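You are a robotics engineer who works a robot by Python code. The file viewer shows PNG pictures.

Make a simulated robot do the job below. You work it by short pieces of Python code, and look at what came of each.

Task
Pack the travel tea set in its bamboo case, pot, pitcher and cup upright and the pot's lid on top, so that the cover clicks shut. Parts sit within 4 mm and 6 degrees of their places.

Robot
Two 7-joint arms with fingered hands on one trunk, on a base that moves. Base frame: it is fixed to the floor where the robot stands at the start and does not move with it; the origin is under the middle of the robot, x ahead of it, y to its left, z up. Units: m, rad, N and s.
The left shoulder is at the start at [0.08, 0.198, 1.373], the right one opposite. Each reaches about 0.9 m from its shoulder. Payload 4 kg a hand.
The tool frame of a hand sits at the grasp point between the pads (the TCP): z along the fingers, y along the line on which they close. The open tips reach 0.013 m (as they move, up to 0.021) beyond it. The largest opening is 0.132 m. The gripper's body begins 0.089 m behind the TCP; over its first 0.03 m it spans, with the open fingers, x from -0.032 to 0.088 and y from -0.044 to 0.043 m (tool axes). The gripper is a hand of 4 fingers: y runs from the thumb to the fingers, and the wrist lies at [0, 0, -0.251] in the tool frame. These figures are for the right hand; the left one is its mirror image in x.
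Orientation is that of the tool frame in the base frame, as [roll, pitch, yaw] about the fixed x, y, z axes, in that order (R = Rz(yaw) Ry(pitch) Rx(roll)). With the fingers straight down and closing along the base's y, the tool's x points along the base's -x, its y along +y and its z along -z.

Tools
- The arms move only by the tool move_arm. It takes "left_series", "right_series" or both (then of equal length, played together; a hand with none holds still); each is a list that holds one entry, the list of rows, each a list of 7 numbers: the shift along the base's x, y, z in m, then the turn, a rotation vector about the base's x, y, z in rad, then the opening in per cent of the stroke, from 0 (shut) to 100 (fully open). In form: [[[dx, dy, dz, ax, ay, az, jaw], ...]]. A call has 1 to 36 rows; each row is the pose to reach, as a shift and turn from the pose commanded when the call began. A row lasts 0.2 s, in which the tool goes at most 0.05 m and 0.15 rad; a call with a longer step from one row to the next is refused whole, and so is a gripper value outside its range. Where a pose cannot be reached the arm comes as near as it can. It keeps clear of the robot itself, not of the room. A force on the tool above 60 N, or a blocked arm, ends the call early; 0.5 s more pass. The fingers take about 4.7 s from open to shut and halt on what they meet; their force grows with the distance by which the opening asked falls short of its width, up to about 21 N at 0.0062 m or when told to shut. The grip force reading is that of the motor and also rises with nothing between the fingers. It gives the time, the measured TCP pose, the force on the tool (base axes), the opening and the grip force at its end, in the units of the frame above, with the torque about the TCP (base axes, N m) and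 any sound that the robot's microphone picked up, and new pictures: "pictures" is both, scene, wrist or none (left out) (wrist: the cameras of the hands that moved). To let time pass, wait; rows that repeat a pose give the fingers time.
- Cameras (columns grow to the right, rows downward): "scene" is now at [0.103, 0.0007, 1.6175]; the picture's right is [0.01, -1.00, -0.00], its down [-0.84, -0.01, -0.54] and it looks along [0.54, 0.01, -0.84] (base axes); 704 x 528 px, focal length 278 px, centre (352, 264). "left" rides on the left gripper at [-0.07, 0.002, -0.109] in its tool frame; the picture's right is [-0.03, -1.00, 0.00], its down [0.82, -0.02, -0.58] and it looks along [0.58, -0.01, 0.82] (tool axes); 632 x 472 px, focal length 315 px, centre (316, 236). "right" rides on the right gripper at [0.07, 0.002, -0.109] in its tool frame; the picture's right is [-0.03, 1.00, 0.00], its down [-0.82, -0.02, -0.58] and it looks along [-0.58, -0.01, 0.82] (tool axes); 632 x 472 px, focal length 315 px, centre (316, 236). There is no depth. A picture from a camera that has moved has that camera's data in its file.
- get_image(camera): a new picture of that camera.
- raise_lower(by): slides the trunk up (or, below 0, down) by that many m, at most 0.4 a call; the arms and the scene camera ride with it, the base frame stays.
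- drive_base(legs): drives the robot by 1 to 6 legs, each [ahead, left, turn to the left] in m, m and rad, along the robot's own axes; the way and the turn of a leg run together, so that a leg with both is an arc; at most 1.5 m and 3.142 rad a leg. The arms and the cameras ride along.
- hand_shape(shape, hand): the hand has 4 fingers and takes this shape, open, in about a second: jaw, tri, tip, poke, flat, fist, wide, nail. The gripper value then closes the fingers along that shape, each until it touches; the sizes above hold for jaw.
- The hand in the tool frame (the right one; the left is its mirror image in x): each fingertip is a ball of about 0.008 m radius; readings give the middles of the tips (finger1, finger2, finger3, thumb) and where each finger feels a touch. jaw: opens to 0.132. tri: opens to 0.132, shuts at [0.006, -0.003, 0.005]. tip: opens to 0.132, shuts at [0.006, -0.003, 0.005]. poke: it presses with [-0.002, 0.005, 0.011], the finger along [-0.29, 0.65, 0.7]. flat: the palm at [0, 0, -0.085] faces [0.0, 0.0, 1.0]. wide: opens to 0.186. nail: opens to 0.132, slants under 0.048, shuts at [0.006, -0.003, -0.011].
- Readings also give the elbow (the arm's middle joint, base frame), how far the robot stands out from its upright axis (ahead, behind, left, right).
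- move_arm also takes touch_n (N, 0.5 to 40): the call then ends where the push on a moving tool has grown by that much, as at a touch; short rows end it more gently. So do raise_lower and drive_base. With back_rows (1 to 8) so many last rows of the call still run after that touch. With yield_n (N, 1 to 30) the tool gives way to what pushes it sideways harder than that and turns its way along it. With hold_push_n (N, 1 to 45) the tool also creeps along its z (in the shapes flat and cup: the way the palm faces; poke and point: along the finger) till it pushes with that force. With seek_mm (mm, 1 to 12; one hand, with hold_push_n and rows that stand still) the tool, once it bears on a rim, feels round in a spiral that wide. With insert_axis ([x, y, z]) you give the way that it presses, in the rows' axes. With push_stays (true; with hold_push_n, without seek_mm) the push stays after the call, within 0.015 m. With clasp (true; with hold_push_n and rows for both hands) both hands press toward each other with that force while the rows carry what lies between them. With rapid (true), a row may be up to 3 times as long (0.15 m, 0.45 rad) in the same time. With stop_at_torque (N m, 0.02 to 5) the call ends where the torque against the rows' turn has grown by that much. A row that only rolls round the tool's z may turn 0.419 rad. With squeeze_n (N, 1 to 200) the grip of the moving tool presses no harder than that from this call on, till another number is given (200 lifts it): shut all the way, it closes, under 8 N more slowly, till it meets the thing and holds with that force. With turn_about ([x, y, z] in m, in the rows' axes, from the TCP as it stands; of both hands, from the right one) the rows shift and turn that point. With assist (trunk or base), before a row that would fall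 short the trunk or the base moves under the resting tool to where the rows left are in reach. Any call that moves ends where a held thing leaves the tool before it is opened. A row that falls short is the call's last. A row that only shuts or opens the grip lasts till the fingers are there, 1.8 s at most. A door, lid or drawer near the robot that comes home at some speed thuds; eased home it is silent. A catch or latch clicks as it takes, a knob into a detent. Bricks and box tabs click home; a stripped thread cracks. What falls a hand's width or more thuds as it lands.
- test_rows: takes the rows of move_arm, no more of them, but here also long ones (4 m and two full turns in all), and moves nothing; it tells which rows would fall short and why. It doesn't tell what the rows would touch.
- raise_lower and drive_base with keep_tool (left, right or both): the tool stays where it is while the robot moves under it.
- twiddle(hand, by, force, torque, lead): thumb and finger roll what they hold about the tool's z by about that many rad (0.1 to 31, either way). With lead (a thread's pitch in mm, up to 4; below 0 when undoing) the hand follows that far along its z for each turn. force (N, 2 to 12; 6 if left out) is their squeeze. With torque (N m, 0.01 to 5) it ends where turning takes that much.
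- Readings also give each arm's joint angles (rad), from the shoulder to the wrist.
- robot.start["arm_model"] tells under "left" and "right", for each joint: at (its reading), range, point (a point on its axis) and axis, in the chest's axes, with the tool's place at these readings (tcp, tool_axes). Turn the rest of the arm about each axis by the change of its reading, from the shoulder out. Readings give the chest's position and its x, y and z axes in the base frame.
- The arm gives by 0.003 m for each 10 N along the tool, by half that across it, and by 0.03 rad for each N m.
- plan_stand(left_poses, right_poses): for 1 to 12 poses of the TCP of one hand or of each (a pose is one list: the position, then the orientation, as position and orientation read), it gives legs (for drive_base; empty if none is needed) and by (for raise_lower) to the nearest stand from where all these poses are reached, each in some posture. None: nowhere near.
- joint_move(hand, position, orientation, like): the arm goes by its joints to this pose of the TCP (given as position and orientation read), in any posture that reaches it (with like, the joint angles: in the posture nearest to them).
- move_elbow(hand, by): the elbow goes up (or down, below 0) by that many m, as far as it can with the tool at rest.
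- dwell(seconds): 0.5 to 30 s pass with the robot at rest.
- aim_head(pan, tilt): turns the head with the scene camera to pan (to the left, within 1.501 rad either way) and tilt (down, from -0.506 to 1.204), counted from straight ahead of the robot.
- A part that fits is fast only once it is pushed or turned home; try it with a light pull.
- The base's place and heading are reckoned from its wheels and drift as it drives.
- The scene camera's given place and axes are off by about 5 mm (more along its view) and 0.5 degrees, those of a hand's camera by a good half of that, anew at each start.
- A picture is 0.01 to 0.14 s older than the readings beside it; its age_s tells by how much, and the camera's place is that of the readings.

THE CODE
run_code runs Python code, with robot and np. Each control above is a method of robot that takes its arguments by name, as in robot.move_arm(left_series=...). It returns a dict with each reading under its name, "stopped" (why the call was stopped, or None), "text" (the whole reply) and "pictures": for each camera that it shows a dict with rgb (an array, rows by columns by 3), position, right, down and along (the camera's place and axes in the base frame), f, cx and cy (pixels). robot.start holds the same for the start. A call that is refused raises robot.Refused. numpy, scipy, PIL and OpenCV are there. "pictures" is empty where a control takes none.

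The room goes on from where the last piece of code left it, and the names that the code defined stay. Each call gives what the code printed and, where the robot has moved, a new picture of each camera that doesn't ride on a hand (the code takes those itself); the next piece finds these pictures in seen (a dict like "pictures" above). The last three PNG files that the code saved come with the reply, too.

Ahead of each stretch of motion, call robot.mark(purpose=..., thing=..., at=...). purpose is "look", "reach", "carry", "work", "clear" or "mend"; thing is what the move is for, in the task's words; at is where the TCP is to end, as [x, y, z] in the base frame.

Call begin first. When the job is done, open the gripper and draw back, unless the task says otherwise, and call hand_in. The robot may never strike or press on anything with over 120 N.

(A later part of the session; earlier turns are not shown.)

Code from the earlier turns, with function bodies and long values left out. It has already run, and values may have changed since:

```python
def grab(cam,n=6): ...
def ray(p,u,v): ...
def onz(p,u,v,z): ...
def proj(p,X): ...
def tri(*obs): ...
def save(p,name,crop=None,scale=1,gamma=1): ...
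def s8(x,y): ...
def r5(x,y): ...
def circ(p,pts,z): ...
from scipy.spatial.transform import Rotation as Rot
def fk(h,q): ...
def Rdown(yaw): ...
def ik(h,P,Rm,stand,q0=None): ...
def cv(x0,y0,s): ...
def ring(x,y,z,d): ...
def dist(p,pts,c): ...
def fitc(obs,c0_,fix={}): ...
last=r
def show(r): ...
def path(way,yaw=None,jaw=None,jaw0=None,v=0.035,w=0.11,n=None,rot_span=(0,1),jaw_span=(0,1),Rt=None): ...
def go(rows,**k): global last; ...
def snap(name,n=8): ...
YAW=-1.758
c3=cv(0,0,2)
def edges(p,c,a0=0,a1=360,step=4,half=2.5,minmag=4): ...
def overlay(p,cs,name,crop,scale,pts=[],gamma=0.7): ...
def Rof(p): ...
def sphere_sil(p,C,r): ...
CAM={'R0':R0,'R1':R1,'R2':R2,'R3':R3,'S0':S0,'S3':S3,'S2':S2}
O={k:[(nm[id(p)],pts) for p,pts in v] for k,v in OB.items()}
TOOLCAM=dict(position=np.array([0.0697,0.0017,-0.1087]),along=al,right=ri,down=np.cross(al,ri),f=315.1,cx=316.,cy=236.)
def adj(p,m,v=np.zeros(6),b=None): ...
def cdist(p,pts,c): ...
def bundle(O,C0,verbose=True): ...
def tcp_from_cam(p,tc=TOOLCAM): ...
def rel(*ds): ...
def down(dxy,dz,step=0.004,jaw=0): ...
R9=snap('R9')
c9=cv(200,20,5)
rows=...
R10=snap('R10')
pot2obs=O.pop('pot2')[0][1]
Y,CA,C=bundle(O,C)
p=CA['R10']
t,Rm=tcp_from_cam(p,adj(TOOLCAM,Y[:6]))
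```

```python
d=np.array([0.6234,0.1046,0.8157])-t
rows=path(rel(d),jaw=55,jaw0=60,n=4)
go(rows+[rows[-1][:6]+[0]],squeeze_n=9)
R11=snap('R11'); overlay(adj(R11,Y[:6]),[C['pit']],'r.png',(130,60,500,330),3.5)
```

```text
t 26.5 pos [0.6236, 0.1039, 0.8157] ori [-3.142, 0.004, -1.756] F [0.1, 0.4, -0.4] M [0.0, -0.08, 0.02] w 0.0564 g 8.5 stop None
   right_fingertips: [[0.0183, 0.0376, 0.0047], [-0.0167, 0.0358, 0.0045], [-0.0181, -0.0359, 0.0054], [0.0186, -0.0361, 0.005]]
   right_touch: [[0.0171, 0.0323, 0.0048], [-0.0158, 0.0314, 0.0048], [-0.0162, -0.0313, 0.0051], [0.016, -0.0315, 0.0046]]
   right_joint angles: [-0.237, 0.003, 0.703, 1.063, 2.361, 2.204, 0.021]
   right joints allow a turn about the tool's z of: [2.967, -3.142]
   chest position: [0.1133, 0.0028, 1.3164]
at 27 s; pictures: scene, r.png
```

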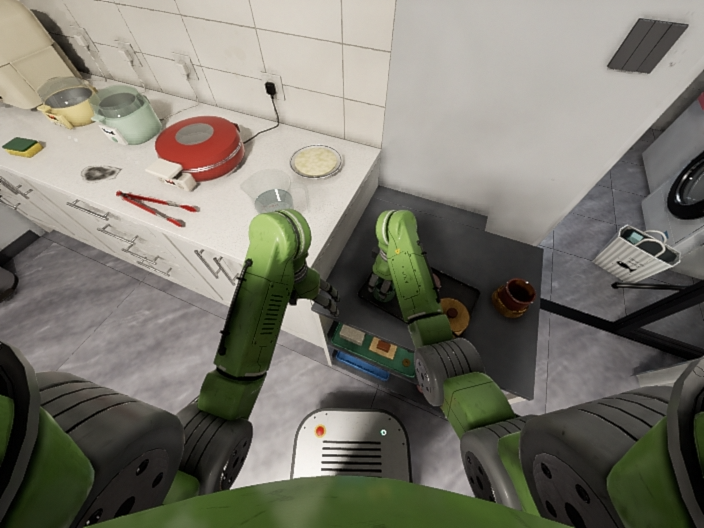

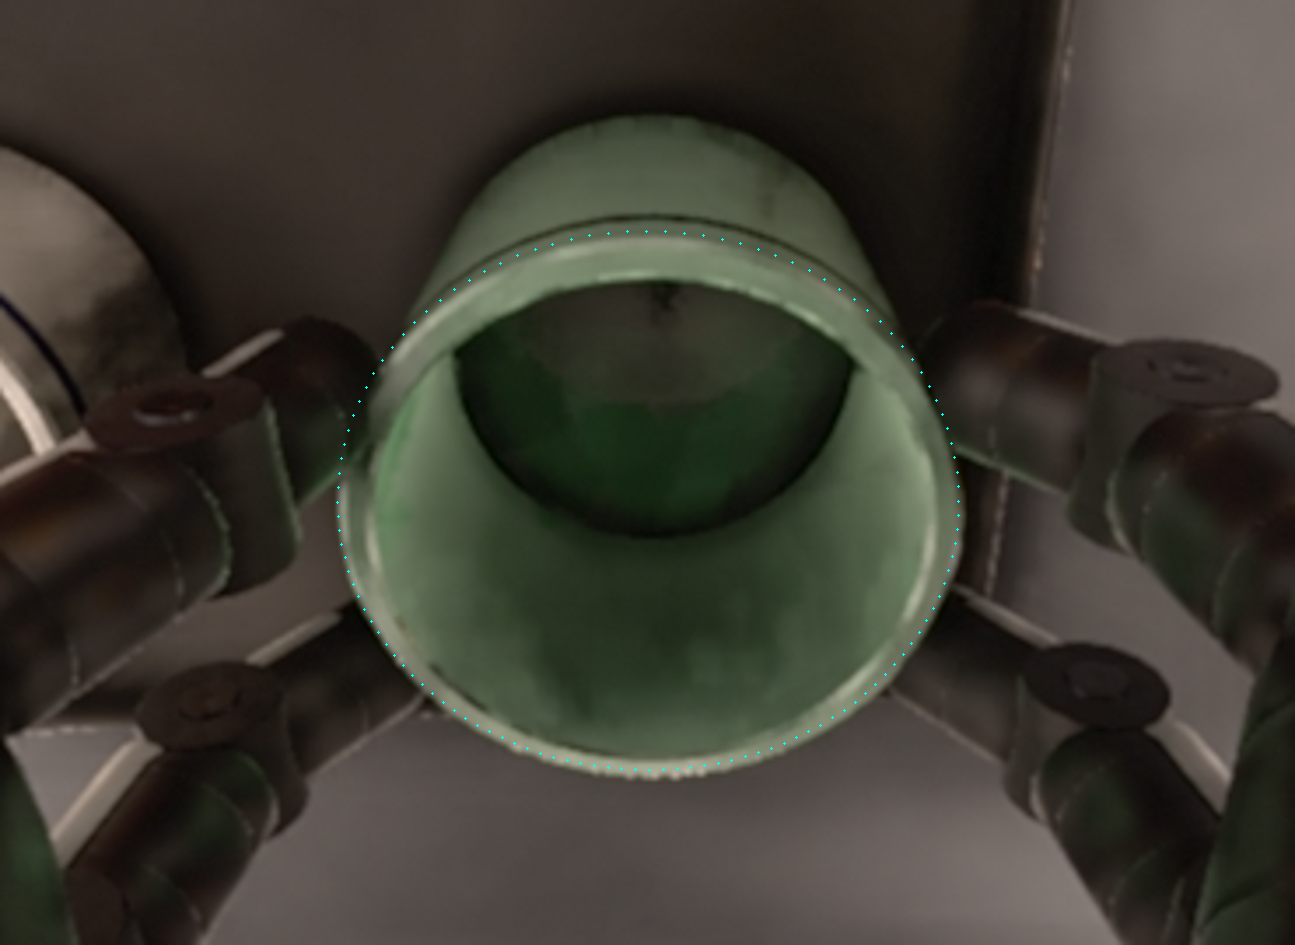

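```python
robot.mark(purpose='carry',thing='pitcher',at=[0.7425,-0.2675,0.843])
p0=np.array(last['right_position'])
rows=path([p0+[0.001,-0.004,0.05],[0.645,0.05,0.915],[0.70,-0.09,0.932],[0.739,-0.245,0.925],[0.7425,-0.2675,0.907]],yaw=YAW,jaw=0,v=0.04)
go(rows)
R12=snap('R12'); POT2=np.array([0.7426,-0.2672,0.83,0.0822]); overlay(adj(R12,Y[:6]),[POT2],'r.png',(210,40,420,290),5)
```

```text
t 31.1 pos [0.7422, -0.2679, 0.9083] ori [-3.139, -0.004, -1.755] F [-0.6, -0.3, -1.0] M [0.02, -0.03, 0.02] w 0.0563 g 8.5 stop None
   right_fingertips: [[0.0183, 0.0376, 0.0047], [-0.0167, 0.0358, 0.0045], [-0.0181, -0.0359, 0.0054], [0.0186, -0.0361, 0.005]]
   right_touch: [[0.0169, 0.0313, 0.0048], [-0.0161, 0.0307, 0.0041], [-0.0161, -0.0303, 0.0046], [0.0158, -0.0305, 0.0044]]
   right_joint angles: [0.613, 0.141, 0.963, 0.749, 2.269, 2.346, -0.922]
   right joints allow a turn about the tool's z of: [4.189, -2.269]
   chest position: [0.1143, 0.0018, 1.3197]
at 31 s; pictures: scene, r.png
```

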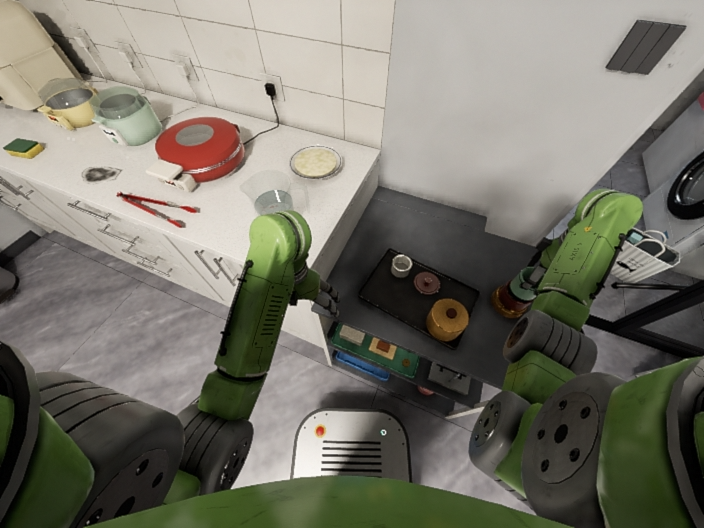

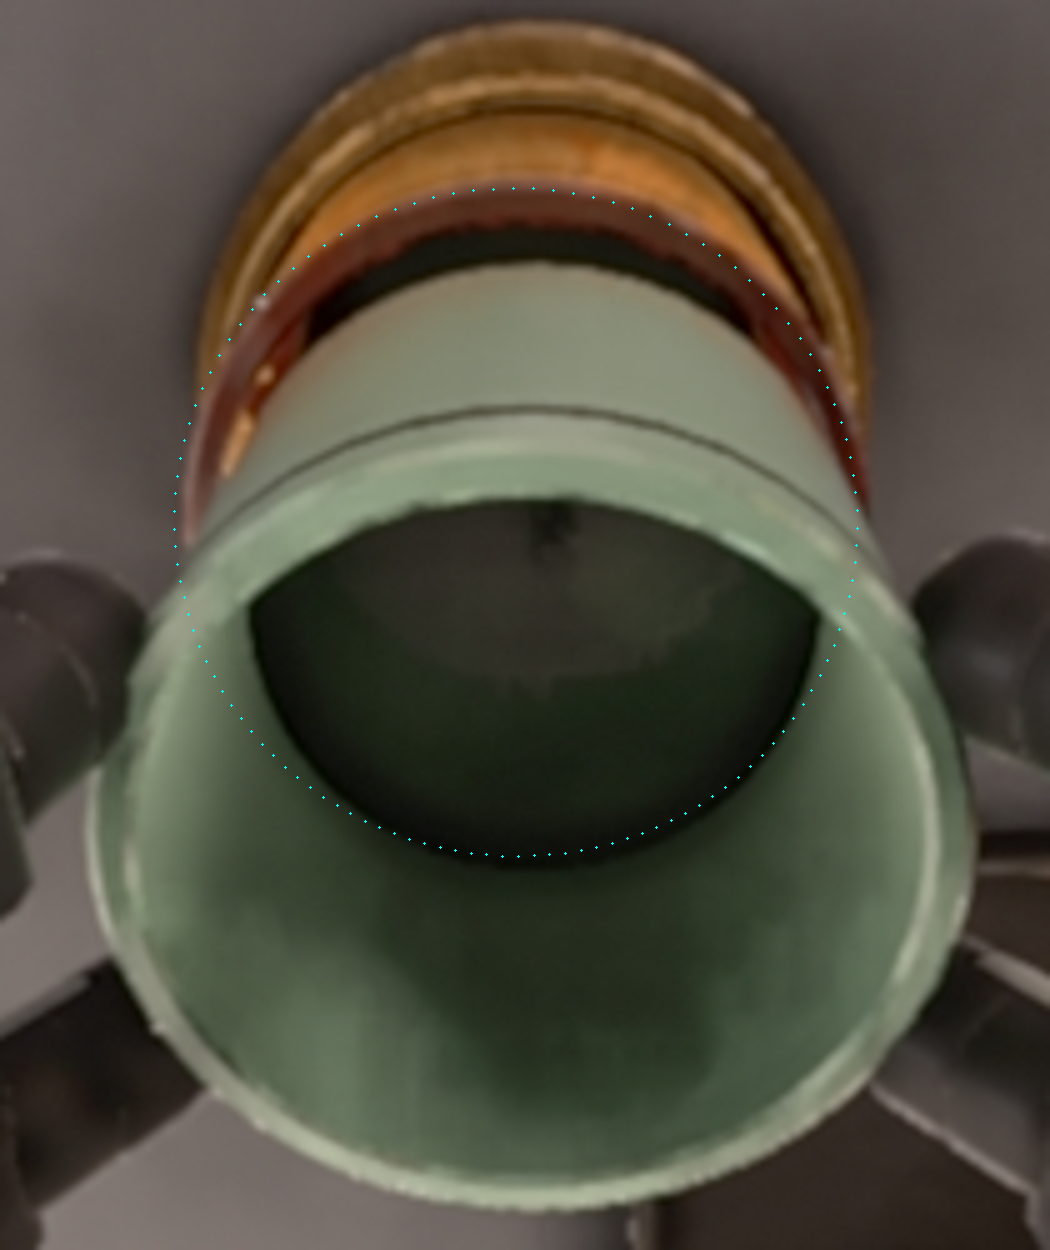

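```python
c12=cv(210,40,5); p=adj(R12,Y[:6])
print('pot',fitc([(p,c12([(183,520),(200,410),(260,300),(380,212),(525,182),(670,212),(790,300),(845,400),(868,490)]))],POT2,{2:.83}))
print('pot in',fitc([(p,c12([(310,312),(400,252),(525,225),(650,250),(745,312)]))],POT2,{2:.83,3:.0735}))
b=c12([(260,410),(320,338),(420,280),(535,260),(650,282),(750,340),(810,415)])
print('pit bottom',fitc([(p,b)],[.742,-.267,.845,.0715],{3:.0718}),fitc([(p,b)],[.742,-.267,.845,.0715],{2:.846}))
print('pit floor',fitc([(p,c12([(249,610),(820,615),(535,870),(330,785),(740,785)]))],[.742,-.267,.848,.0645],{3:.0645}))
print('pit top',fitc([(p,c12([(87,840),(977,835),(530,445),(530,1211),(210,1095),(850,1095)]))],[.742,-.267,.908,.0718],{3:.0718}))
print(tcp_from_cam(p,adj(TOOLCAM,Y[:6]))[0])
```

```text
pot (array([ 0.7414, -0.2676,  0.83  ,  0.0825]), 0.26)
pot in (array([ 0.7411, -0.2678,  0.83  ,  0.0735]), 0.15)
pit bottom (array([ 0.7404, -0.2676,  0.8447,  0.0718]), 0.13) (array([ 0.7403, -0.2681,  0.846 ,  0.0713]), 0.13)
pit floor (array([ 0.7407, -0.2655,  0.846 ,  0.0645]), 0.16)
pit top (array([ 0.7407, -0.2671,  0.9058,  0.0718]), 0.18)
[ 0.74060332 -0.26786594  0.90723953]
at 31 s; pictures: none, as the robot has not moved
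```

```python
go(down([0.0008,-0.0002],-0.0655,step=0.005),touch_n=3)
R13=snap('R13'); overlay(adj(R13,Y[:6]),[POT2],'r.png',(150,40,480,330),4)
```

```text
t 34.7 pos [0.743, -0.2671, 0.8463] ori [3.142, -0.001, -1.755] F [-0.7, -0.2, -0.3] M [-0.01, 0.08, -0.03] w 0.0562 g 8.9 stop stopped in row 14 (right hand): the force on the tool changed by as much as was asked; the commanded pose now lies on the row's line, as far along as the tool got
   right_fingertips: [[0.0183, 0.0376, 0.0047], [-0.0167, 0.0358, 0.0045], [-0.0181, -0.0359, 0.0054], [0.0186, -0.0361, 0.005]]
   right_touch: [[0.0163, 0.0314, 0.0052], [-0.0156, 0.0317, 0.0065], [-0.0154, -0.0315, 0.0051], [0.016, -0.0316, 0.0048]]
   right_joint angles: [0.611, 0.182, 0.775, 0.773, 2.4, 2.142, -0.789]
   right joints allow a turn about the tool's z of: [3.84, -2.269]
   chest position: [0.1143, 0.0019, 1.3197]
   stopped in row 14 (right hand): the force on the tool changed by as much as was asked; the commanded pose now lies on the row's line, as far along as the tool got
at 35 s; pictures: scene, r.png
```

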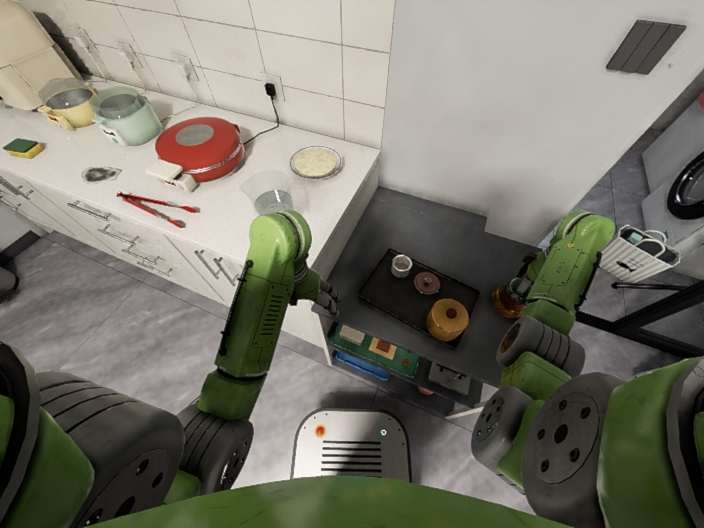

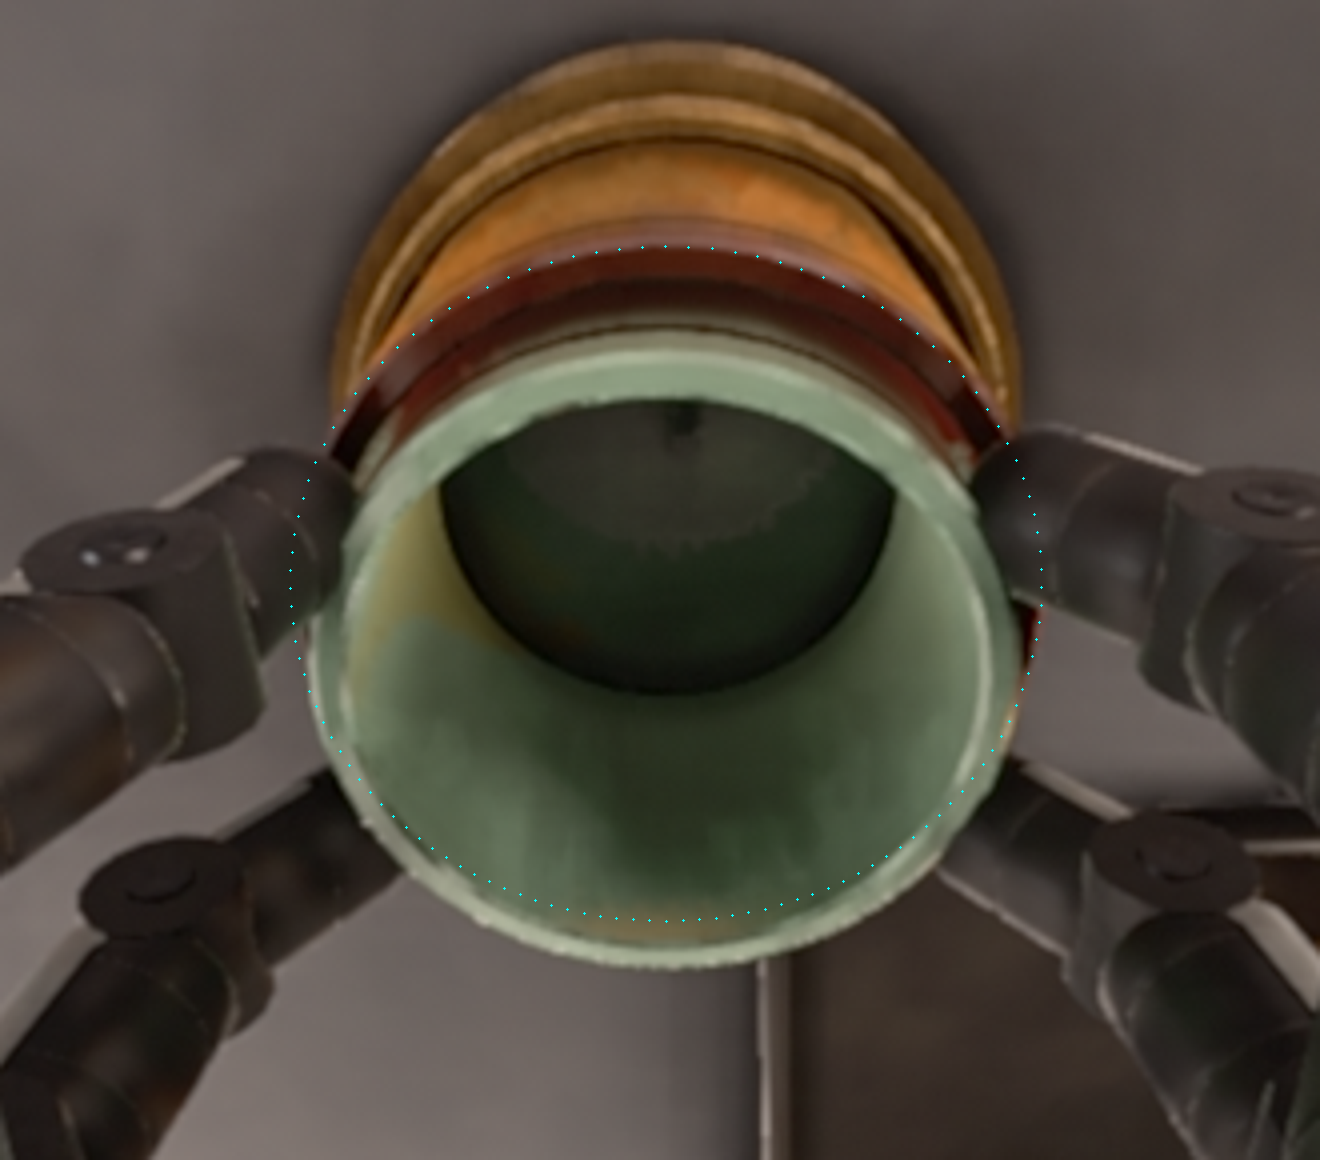

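```python
robot.mark(purpose='clear',thing='pitcher',at=[0.7425,-0.2675,0.87])
go([[0,0,0,0,0,0,j] for j in (44,47,52)]+[[0,0,z,0,0,0,54] for z in (0.005,0.017,0.024)])
R14=snap('R14'); overlay(adj(R14,Y[:6]),[POT2],'r.png',(200,20,430,260),5)
```

```text
t 36.8 pos [0.742, -0.2671, 0.8691] ori [-3.139, -0.001, -1.755] F [0.5, -0.6, 0.7] M [-0.01, -0.04, -0.03] w 0.0706 g 0.0 stop None
   right_fingertips: [[0.0174, 0.0434, 0.0055], [-0.0176, 0.0428, 0.0049], [-0.0177, -0.0432, 0.0045], [0.0193, -0.0436, 0.0053]]
   right_joint angles: [0.613, 0.161, 0.843, 0.778, 2.351, 2.222, -0.838]
   right joints allow a turn about the tool's z of: [4.014, -2.269]
   chest position: [0.114, 0.002, 1.3197]
at 37 s; pictures: scene, r.png
```

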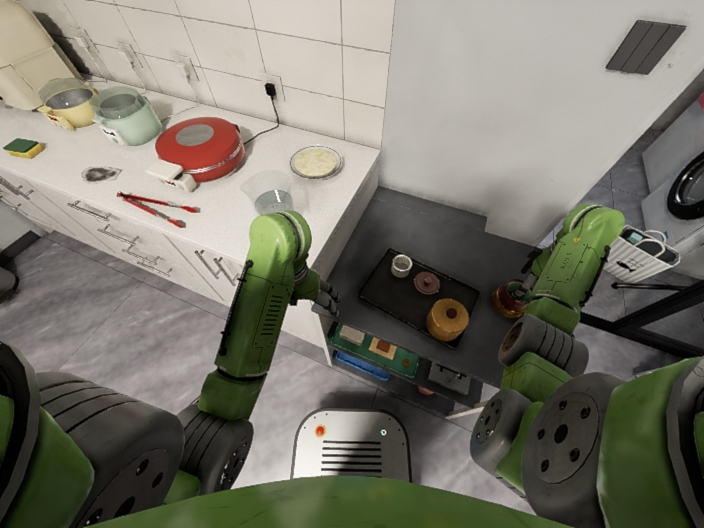

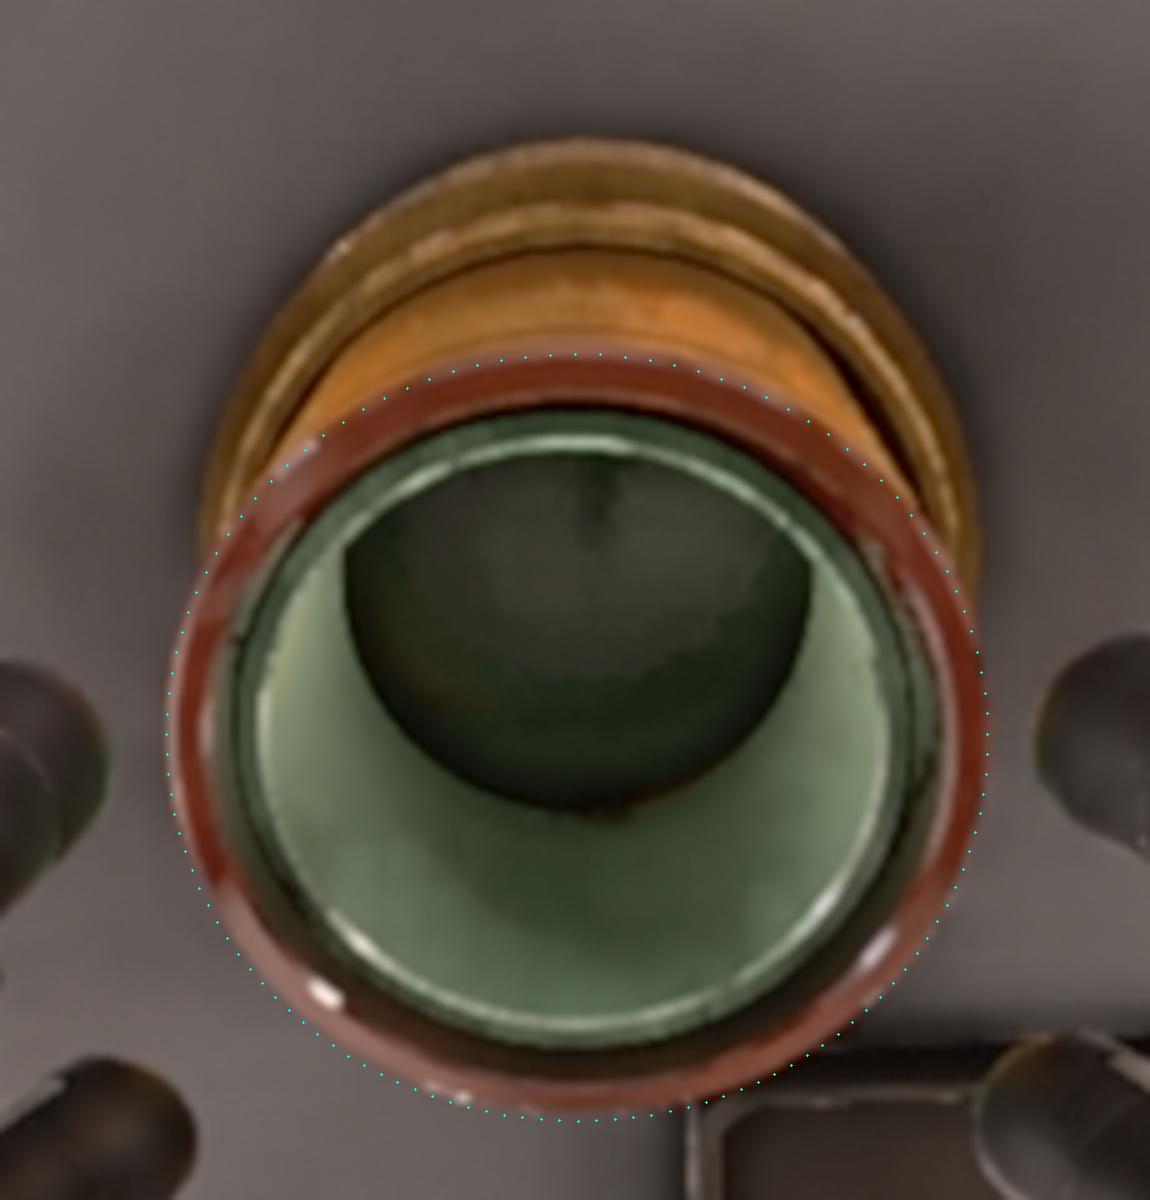

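```python
p=adj(R14,Y[:6])
print('pit2',fitc([(p,c9([(237,725),(912,725),(575,408),(575,1050),(335,950),(815,950)]))],POT2,{3:.0716}))
print('pot2',fitc([(p,c9([(165,735),(988,735),(575,348),(577,1113),(280,995),(870,1000)]))],POT2,{3:.0822}))
robot.mark(purpose='reach',thing='cup',at=[0.7253,0.08,0.798])
rows=path([[0.738,-0.18,0.875],[0.729,0.02,0.86],[0.7258,0.074,0.84],[0.7253,0.08,0.825]],yaw=YAW,jaw=54,v=0.045)
print(robot.test_rows(right_series=[rows+[rows[-1][:2]+[rows[-1][2]-0.03]+rows[-1][3:]]])['text'])
go(rows)
R15=snap('R15'); overlay(adj(R15,Y[:6]),[C['cup'],C['lid']],'r.png',(200,0,430,260),5,gamma=1)
```

```text
pit2 (array([ 0.7432, -0.2661,  0.8204,  0.0716]), 0.4)
pot2 (array([ 0.7426, -0.2677,  0.8294,  0.0822]), 0.25)
every row is in reach
right fingertips at the last pose, as now bent (base frame): [[0.681, 0.07, 0.791], [0.687, 0.105, 0.791], [0.772, 0.089, 0.791], [0.765, 0.053, 0.791]]
t 40.4 pos [0.7263, 0.0807, 0.826] ori [-3.139, -0.001, -1.755] F [-0.1, 0.2, -0.7] M [-0.03, 0.01, 0.01] w 0.0708 g 0.1 stop None
   right_fingertips: [[0.0174, 0.0434, 0.0055], [-0.0176, 0.0428, 0.0049], [-0.0177, -0.0432, 0.0045], [0.0195, -0.0433, 0.0057]]
   right_joint angles: [-0.084, 0.361, 0.522, 0.792, 2.445, 2.056, -0.044]
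   right joints allow a turn about the tool's z of: [2.967, -3.142]
   chest position: [0.1139, 0.0019, 1.3191]
at 40 s; pictures: scene, r.png
```

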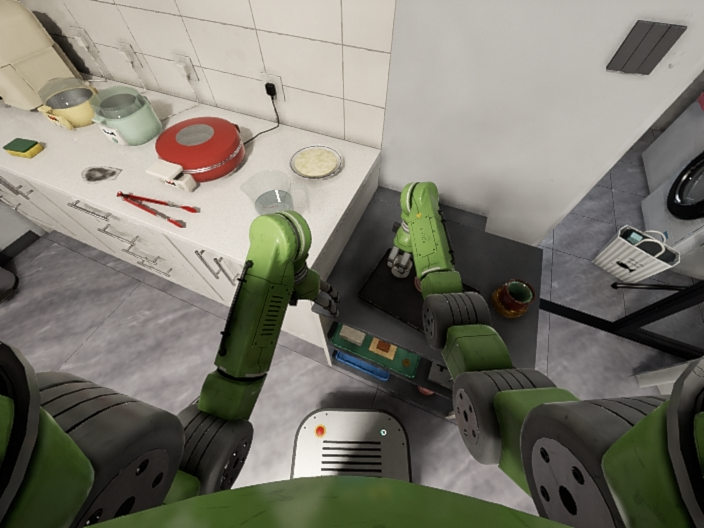

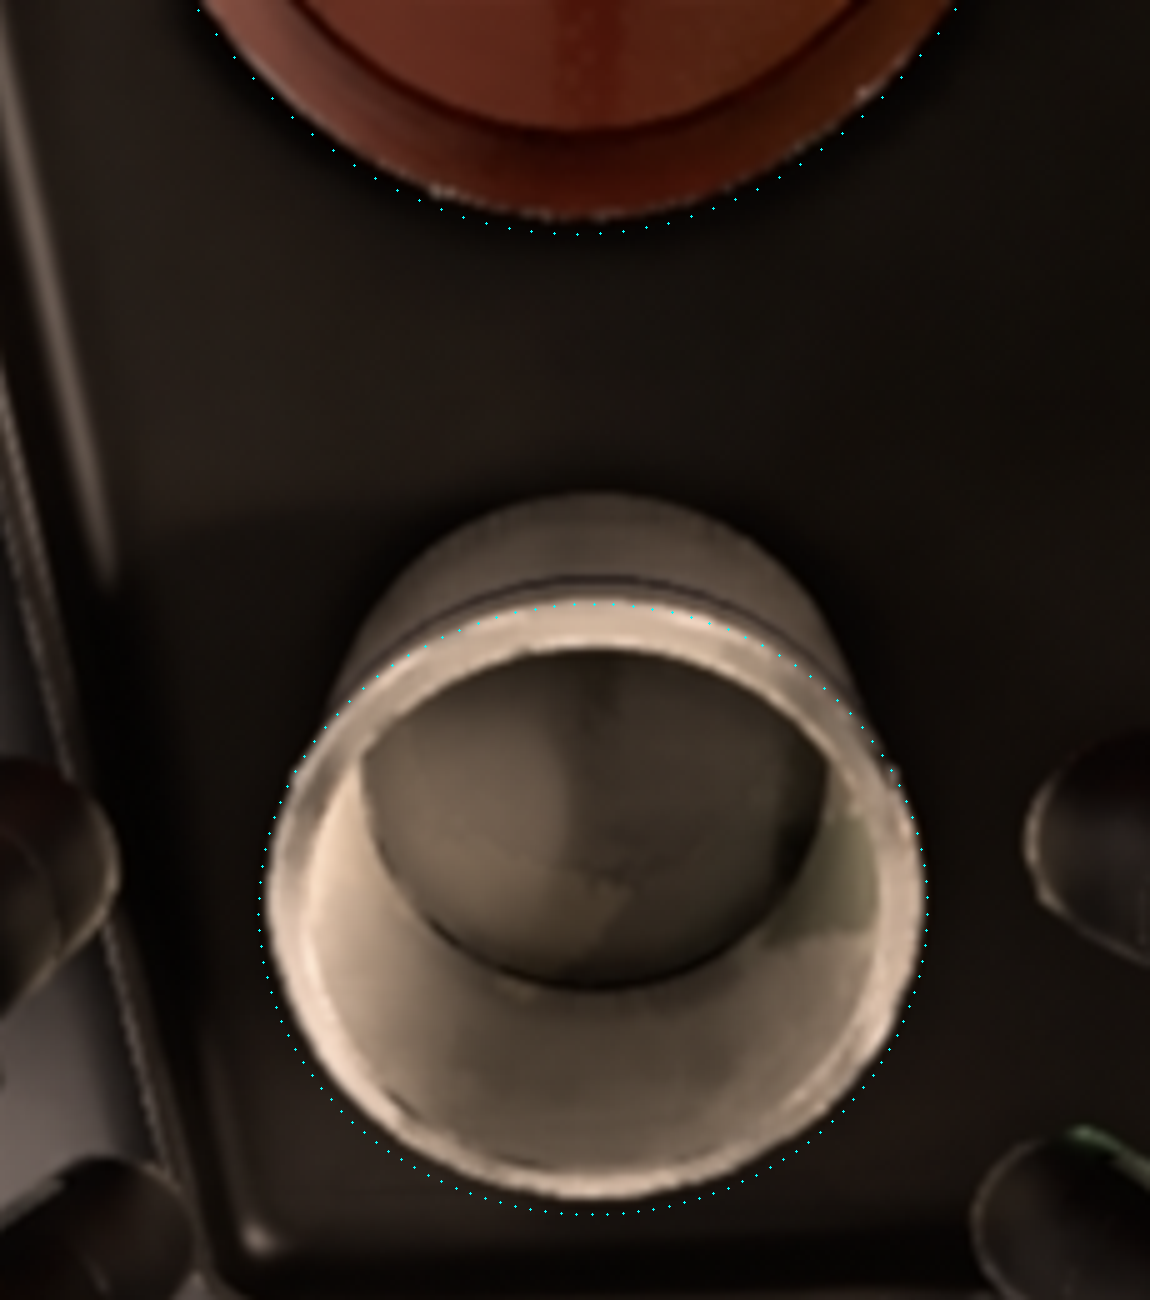

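```python
c15=cv(200,0,5)
CAM['R15']=R15
O['cup'].append(('R15',c15([(266,905),(925,900),(595,597),(595,1201),(365,1120),(825,1118),(370,680),(820,675)])))
O['lid'].append(('R15',c15([(203,3),(320,125),(440,195),(580,220),(730,192),(865,98),(950,3)])))
Y,CA,C=bundle(O,C,False); print({k:C[k].round(4) for k in ('cup','lid','lidknob')})
p=CA['R15']; t,Rm=tcp_from_cam(p,adj(TOOLCAM,Y[:6])); print(t)
d=np.r_[C['cup'][:2],C['cup'][2]]-t; print(d)
assert abs(d[2]+0.028)<0.003 and np.linalg.norm(d[:2])<0.004
rows=path(rel(d),jaw=47,jaw0=54,n=4)
go(rows+[rows[-1][:6]+[0]],squeeze_n=8)
R16=snap('R16'); overlay(adj(R16,Y[:6]),[C['cup']],'r.png',(130,60,500,330),3.5,gamma=0.9)
```

```text
{'cup': array([0.7248, 0.0796, 0.7982, 0.0624]), 'lid': array([ 0.7061, -0.0157,  0.7632,  0.0811]), 'lidknob': array([ 0.7074, -0.0151,  0.7792,  0.0198])}
[0.72608949 0.0792739  0.82652393]
[-0.00128564  0.00030235 -0.02835773]
t 42.9 pos [0.7243, 0.0788, 0.7975] ori [-3.139, -0.001, -1.755] F [0.0, 1.0, -0.9] M [0.02, -0.01, -0.01] w 0.0457 g 8.1 stop None
   right_fingertips: [[0.0182, 0.0306, 0.005], [-0.0181, 0.031, 0.0046], [-0.0184, -0.031, 0.0066], [0.0199, -0.0295, 0.0051]]
   right_touch: [[0.016, 0.0268, 0.0046], [-0.0168, 0.0266, 0.0054], [-0.0158, -0.0257, 0.0051], [0.0169, -0.0251, 0.0054]]
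   right_joint angles: [-0.086, 0.387, 0.442, 0.771, 2.503, 1.948, 0.014]
   right joints allow a turn about the tool's z of: [2.967, -3.142]
   chest position: [0.1141, 0.002, 1.3191]
at 43 s; pictures: scene, r.png
```

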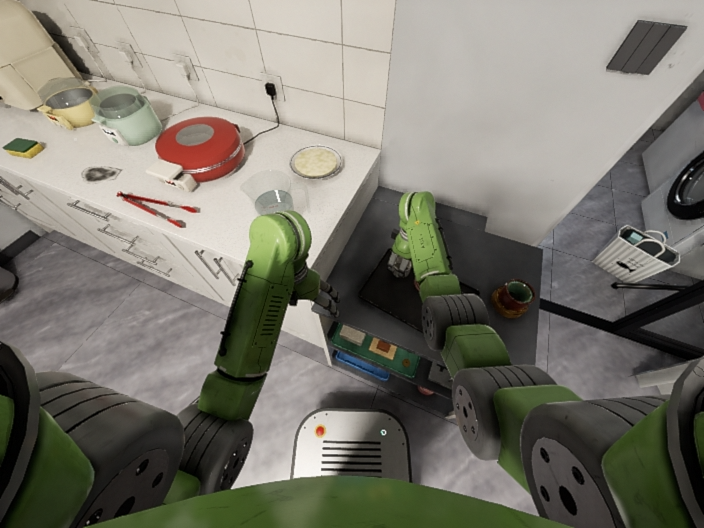

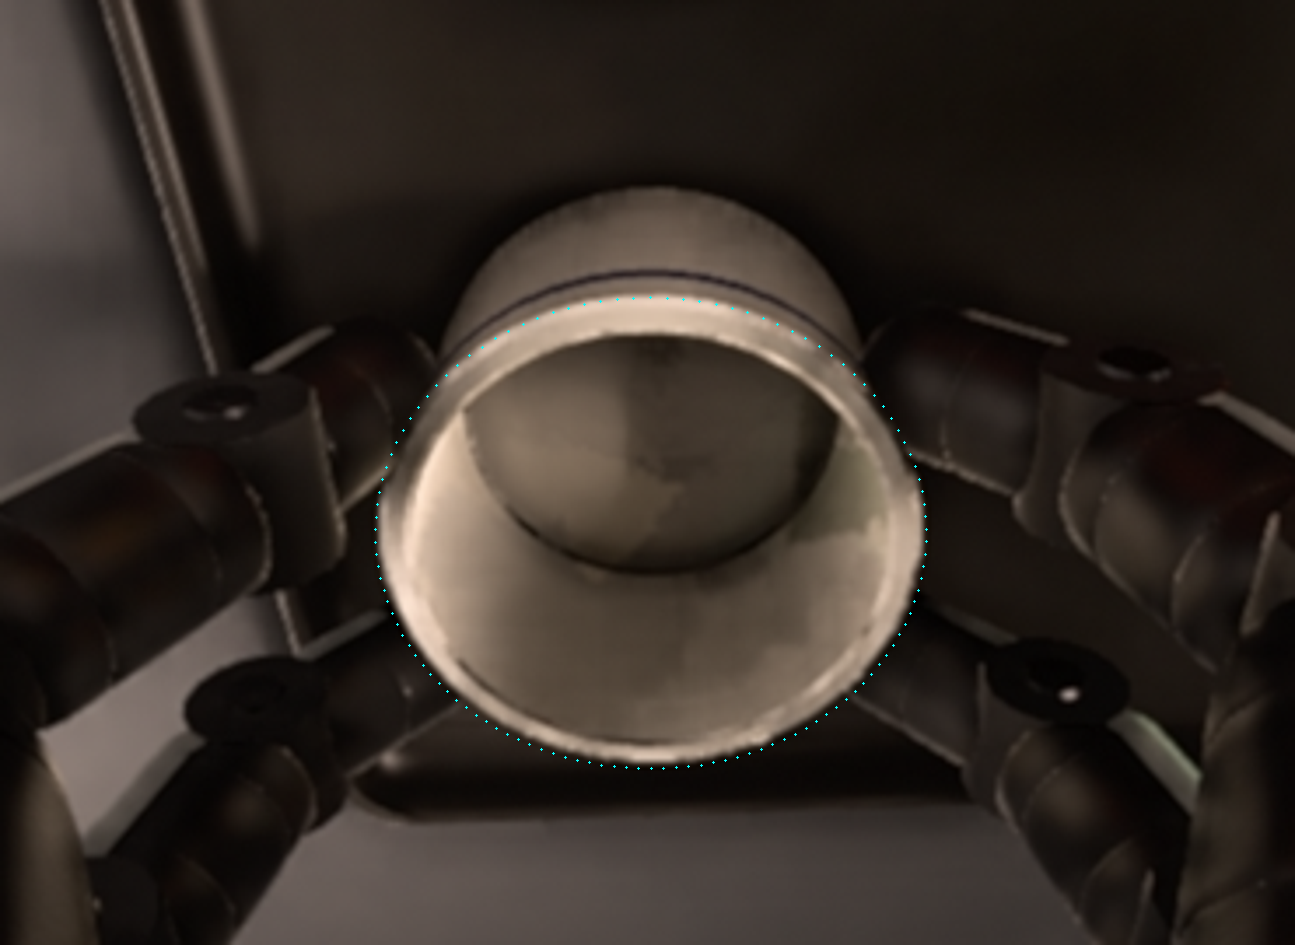

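```python
robot.mark(purpose='carry',thing='cup',at=[0.7428,-0.267,0.844])
p0=np.array(last['right_position'])
rows=path([p0+[0.0,-0.005,0.04],[0.727,0.02,0.88],[0.734,-0.11,0.903],[0.7415,-0.245,0.90],[0.7428,-0.267,0.884]],yaw=YAW,jaw=0,v=0.04)
go(rows)
R17=snap('R17'); PIT2=np.array([0.7432,-0.2661,0.8204,0.0716]); overlay(adj(R17,Y[:6]),[POT2,PIT2],'r.png',(220,50,410,290),5.5,gamma=0.7)
```

```text
t 47.1 pos [0.7422, -0.2659, 0.8864] ori [3.142, 0.001, -1.764] F [0.5, 0.0, -0.3] M [0.01, -0.02, 0.0] w 0.0457 g 8.2 stop None
   right_fingertips: [[0.0182, 0.0306, 0.005], [-0.0181, 0.031, 0.0046], [-0.0184, -0.031, 0.0066], [0.0199, -0.0295, 0.0051]]
   right_touch: [[0.0154, 0.026, 0.0053], [-0.016, 0.026, 0.0052], [-0.0157, -0.0249, 0.0058], [0.0179, -0.025, 0.0057]]
   right_joint angles: [0.609, 0.161, 0.878, 0.77, 2.318, 2.274, -0.86]
   right joints allow a turn about the tool's z of: [4.014, -2.269]
   chest position: [0.1151, 0.001, 1.32]
at 47 s; pictures: scene, r.png
```

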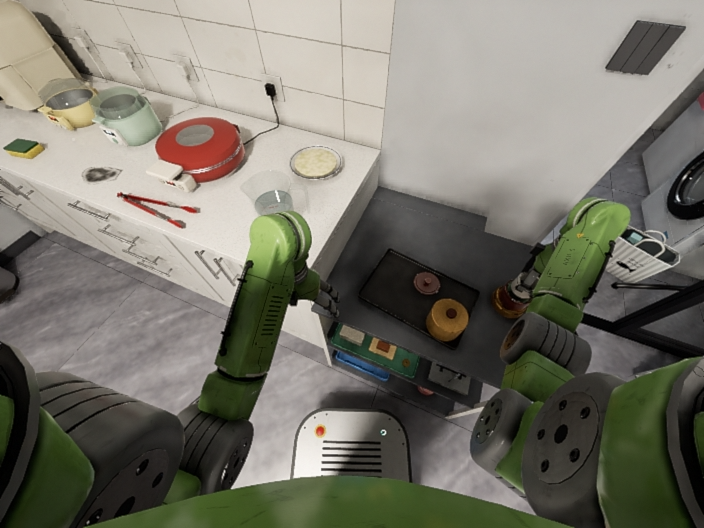

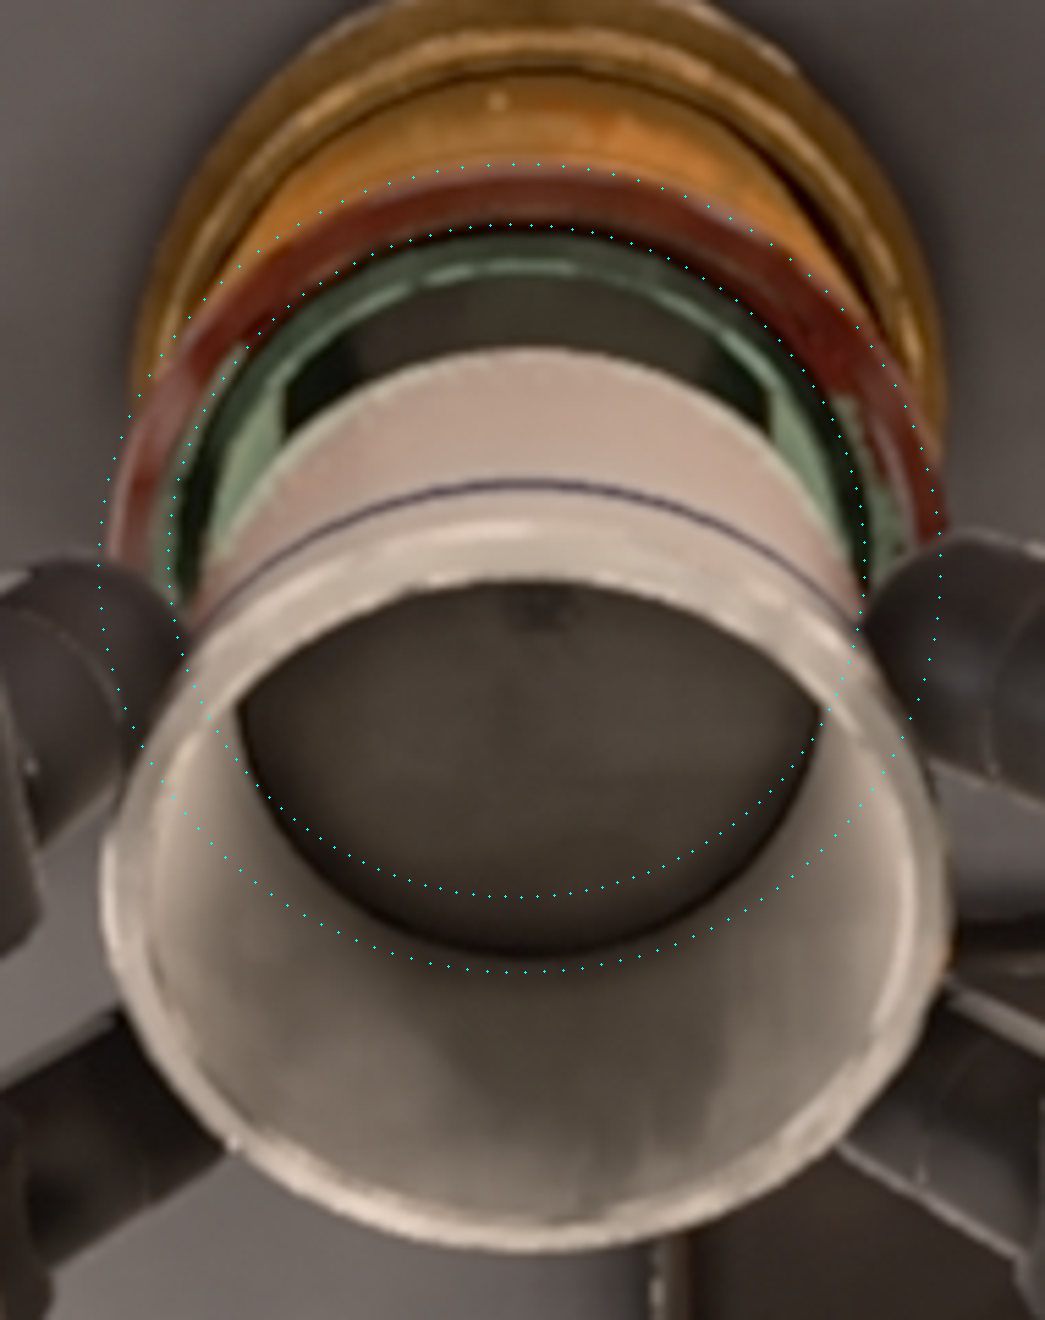

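```python
c17=cv(220,50,5.5); p=adj(R17,Y[:6])
print('pot',fitc([(p,c17([(105,550),(135,420),(205,305),(350,200),(525,163),(700,200),(850,305),(920,410),(950,520)]))],POT2,{2:.8297}))
print('pit',fitc([(p,c17([(177,550),(200,440),(265,335),(390,255),(525,230),(660,255),(780,330),(845,430),(872,550)]))],PIT2,{2:.821}))
print('pit in',fitc([(p,c17([(290,385),(390,305),(525,276),(660,303),(765,385)]))],PIT2,{2:.821,3:.0635}))
b=c17([(235,500),(290,435),(400,370),(527,346),(660,370),(765,430),(820,495)])
print('cup bottom',fitc([(p,b)],[.742,-.267,.84,.062],{3:.0618}))
print('cup floor',fitc([(p,c17([(238,710),(823,715),(530,960),(330,882),(730,880)]))],[.742,-.267,.843,.054],{3:.054}))
print('cup top',fitc([(p,c17([(100,890),(952,890),(527,518),(530,1252),(232,1148),(830,1145)]))],[.742,-.267,.885,.062],{3:.0618}))
print(tcp_from_cam(p,adj(TOOLCAM,Y[:6]))[0])
```

```text
pot (array([ 0.7419, -0.2666,  0.8297,  0.0832]), 0.19)
pit (array([ 0.7424, -0.2658,  0.821 ,  0.0716]), 0.34)
pit in (array([ 0.7422, -0.2657,  0.821 ,  0.0635]), 0.23)
cup bottom (array([ 0.7418, -0.2668,  0.8482,  0.0618]), 0.14)
cup floor (array([ 0.7422, -0.2646,  0.8448,  0.054 ]), 0.38)
cup top (array([ 0.7424, -0.2655,  0.8852,  0.0618]), 0.27)
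[ 0.74219889 -0.26573945  0.88418804]
at 47 s; pictures: none, as the robot has not moved
```

```python
go(down([0.0002,0.0],-0.041,step=0.005),touch_n=3)
R18=snap('R18'); overlay(adj(R18,Y[:6]),[POT2],'r.png',(150,40,480,330),4)
```

```text
t 49.7 pos [0.7431, -0.2646, 0.8462] ori [3.14, 0.001, -1.764] F [-0.5, -0.3, 0.1] M [0.03, -0.01, -0.03] w 0.0457 g 7.9 stop stopped in row 9 (right hand): the force on the tool changed by as much as was asked; the commanded pose now lies on the row's line, as far along as the tool got
   right_fingertips: [[0.0182, 0.0306, 0.005], [-0.0181, 0.031, 0.0046], [-0.0184, -0.031, 0.0066], [0.0199, -0.0295, 0.0051]]
   right_touch: [[0.0151, 0.0259, 0.0047], [-0.0164, 0.026, 0.0044], [-0.0169, -0.026, 0.0064], [0.0171, -0.0254, 0.0052]]
   right_joint angles: [0.607, 0.185, 0.763, 0.78, 2.4, 2.143, -0.778]
   right joints allow a turn about the tool's z of: [3.84, -2.269]
   chest position: [0.1149, 0.0011, 1.32]
   stopped in row 9 (right hand): the force on the tool changed by as much as was asked; the commanded pose now lies on the row's line, as far along as the tool got
at 50 s; pictures: scene, r.png
```

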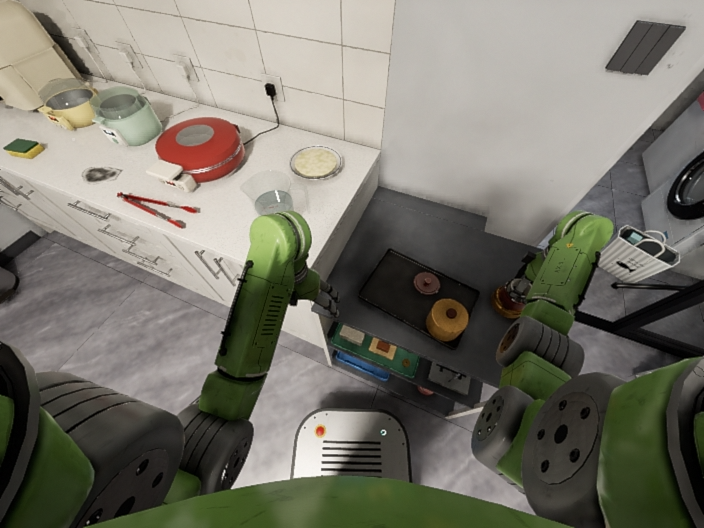

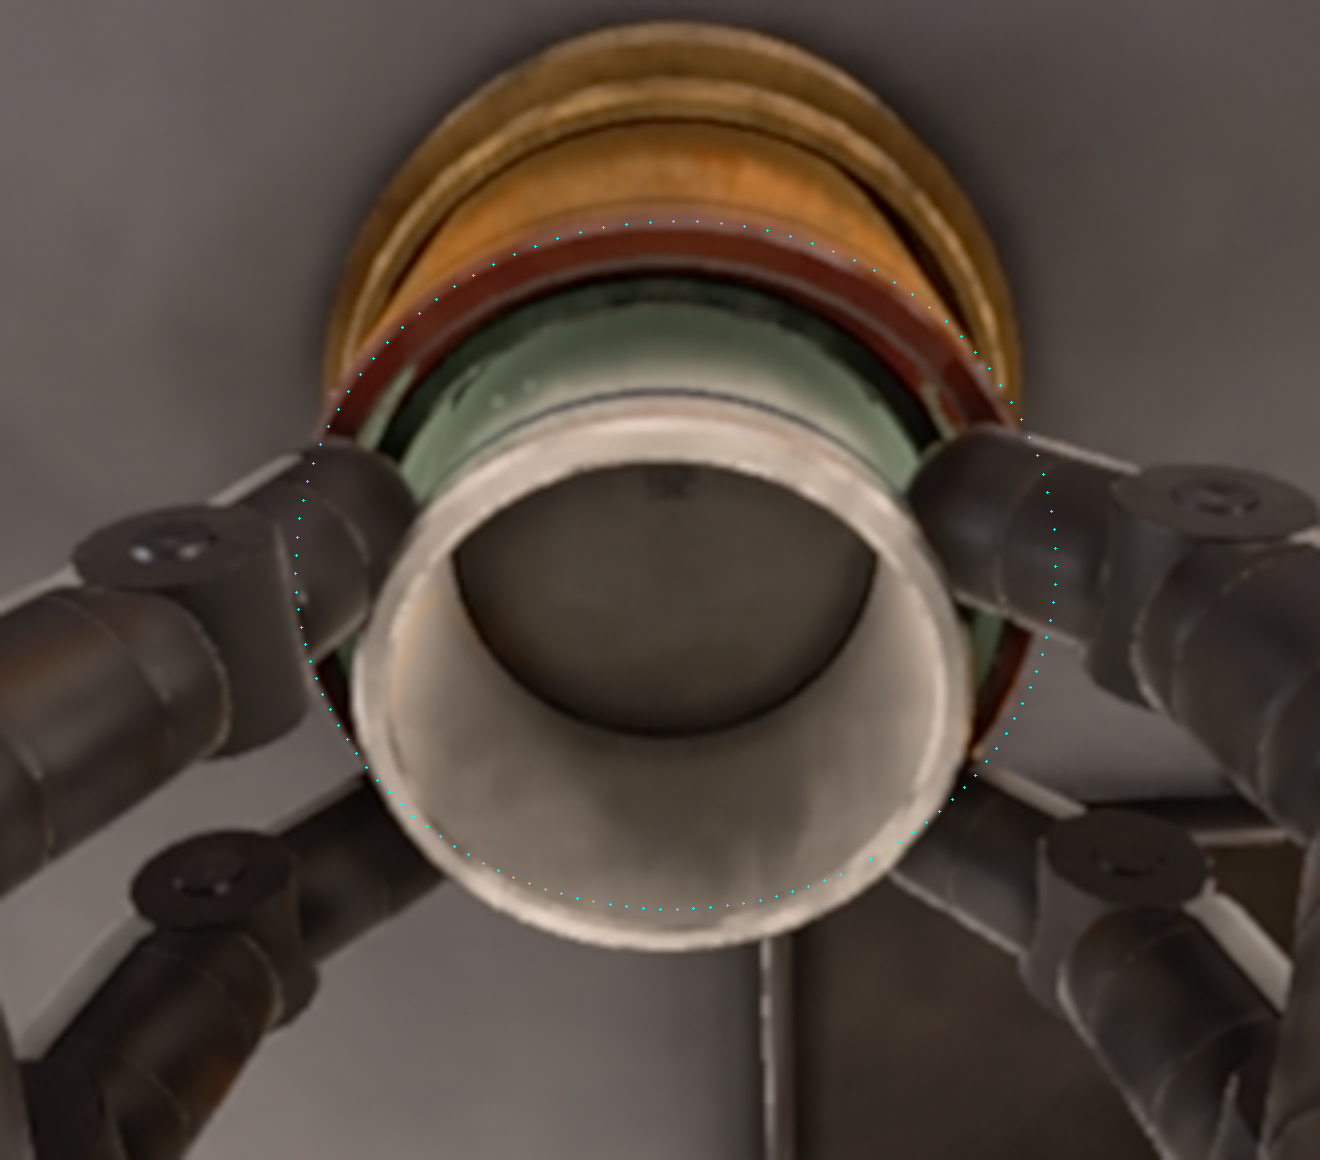

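```python
robot.mark(purpose='clear',thing='cup',at=[0.7425,-0.266,0.87])
go([[0,0,0,0,0,0,j] for j in (36,39,44)]+[[0,0,z,0,0,0,46] for z in (0.005,0.017,0.024)])
R19=snap('R19'); overlay(adj(R19,Y[:6]),[POT2],'r.png',(200,20,430,260),5)
```

```text
t 51.8 pos [0.7437, -0.2653, 0.87] ori [3.142, -0.001, -1.764] F [-0.1, -0.1, 0.6] M [-0.01, 0.01, 0.01] w 0.0605 g 0.0 stop None
   right_fingertips: [[0.0181, 0.0392, 0.0049], [-0.0176, 0.0379, 0.0054], [-0.0182, -0.0382, 0.0057], [0.0187, -0.0383, 0.0054]]
   right_joint angles: [0.607, 0.173, 0.827, 0.778, 2.349, 2.224, -0.827]
   right joints allow a turn about the tool's z of: [4.014, -2.269]
   chest position: [0.1149, 0.0011, 1.32]
at 52 s; pictures: scene, r.png
```

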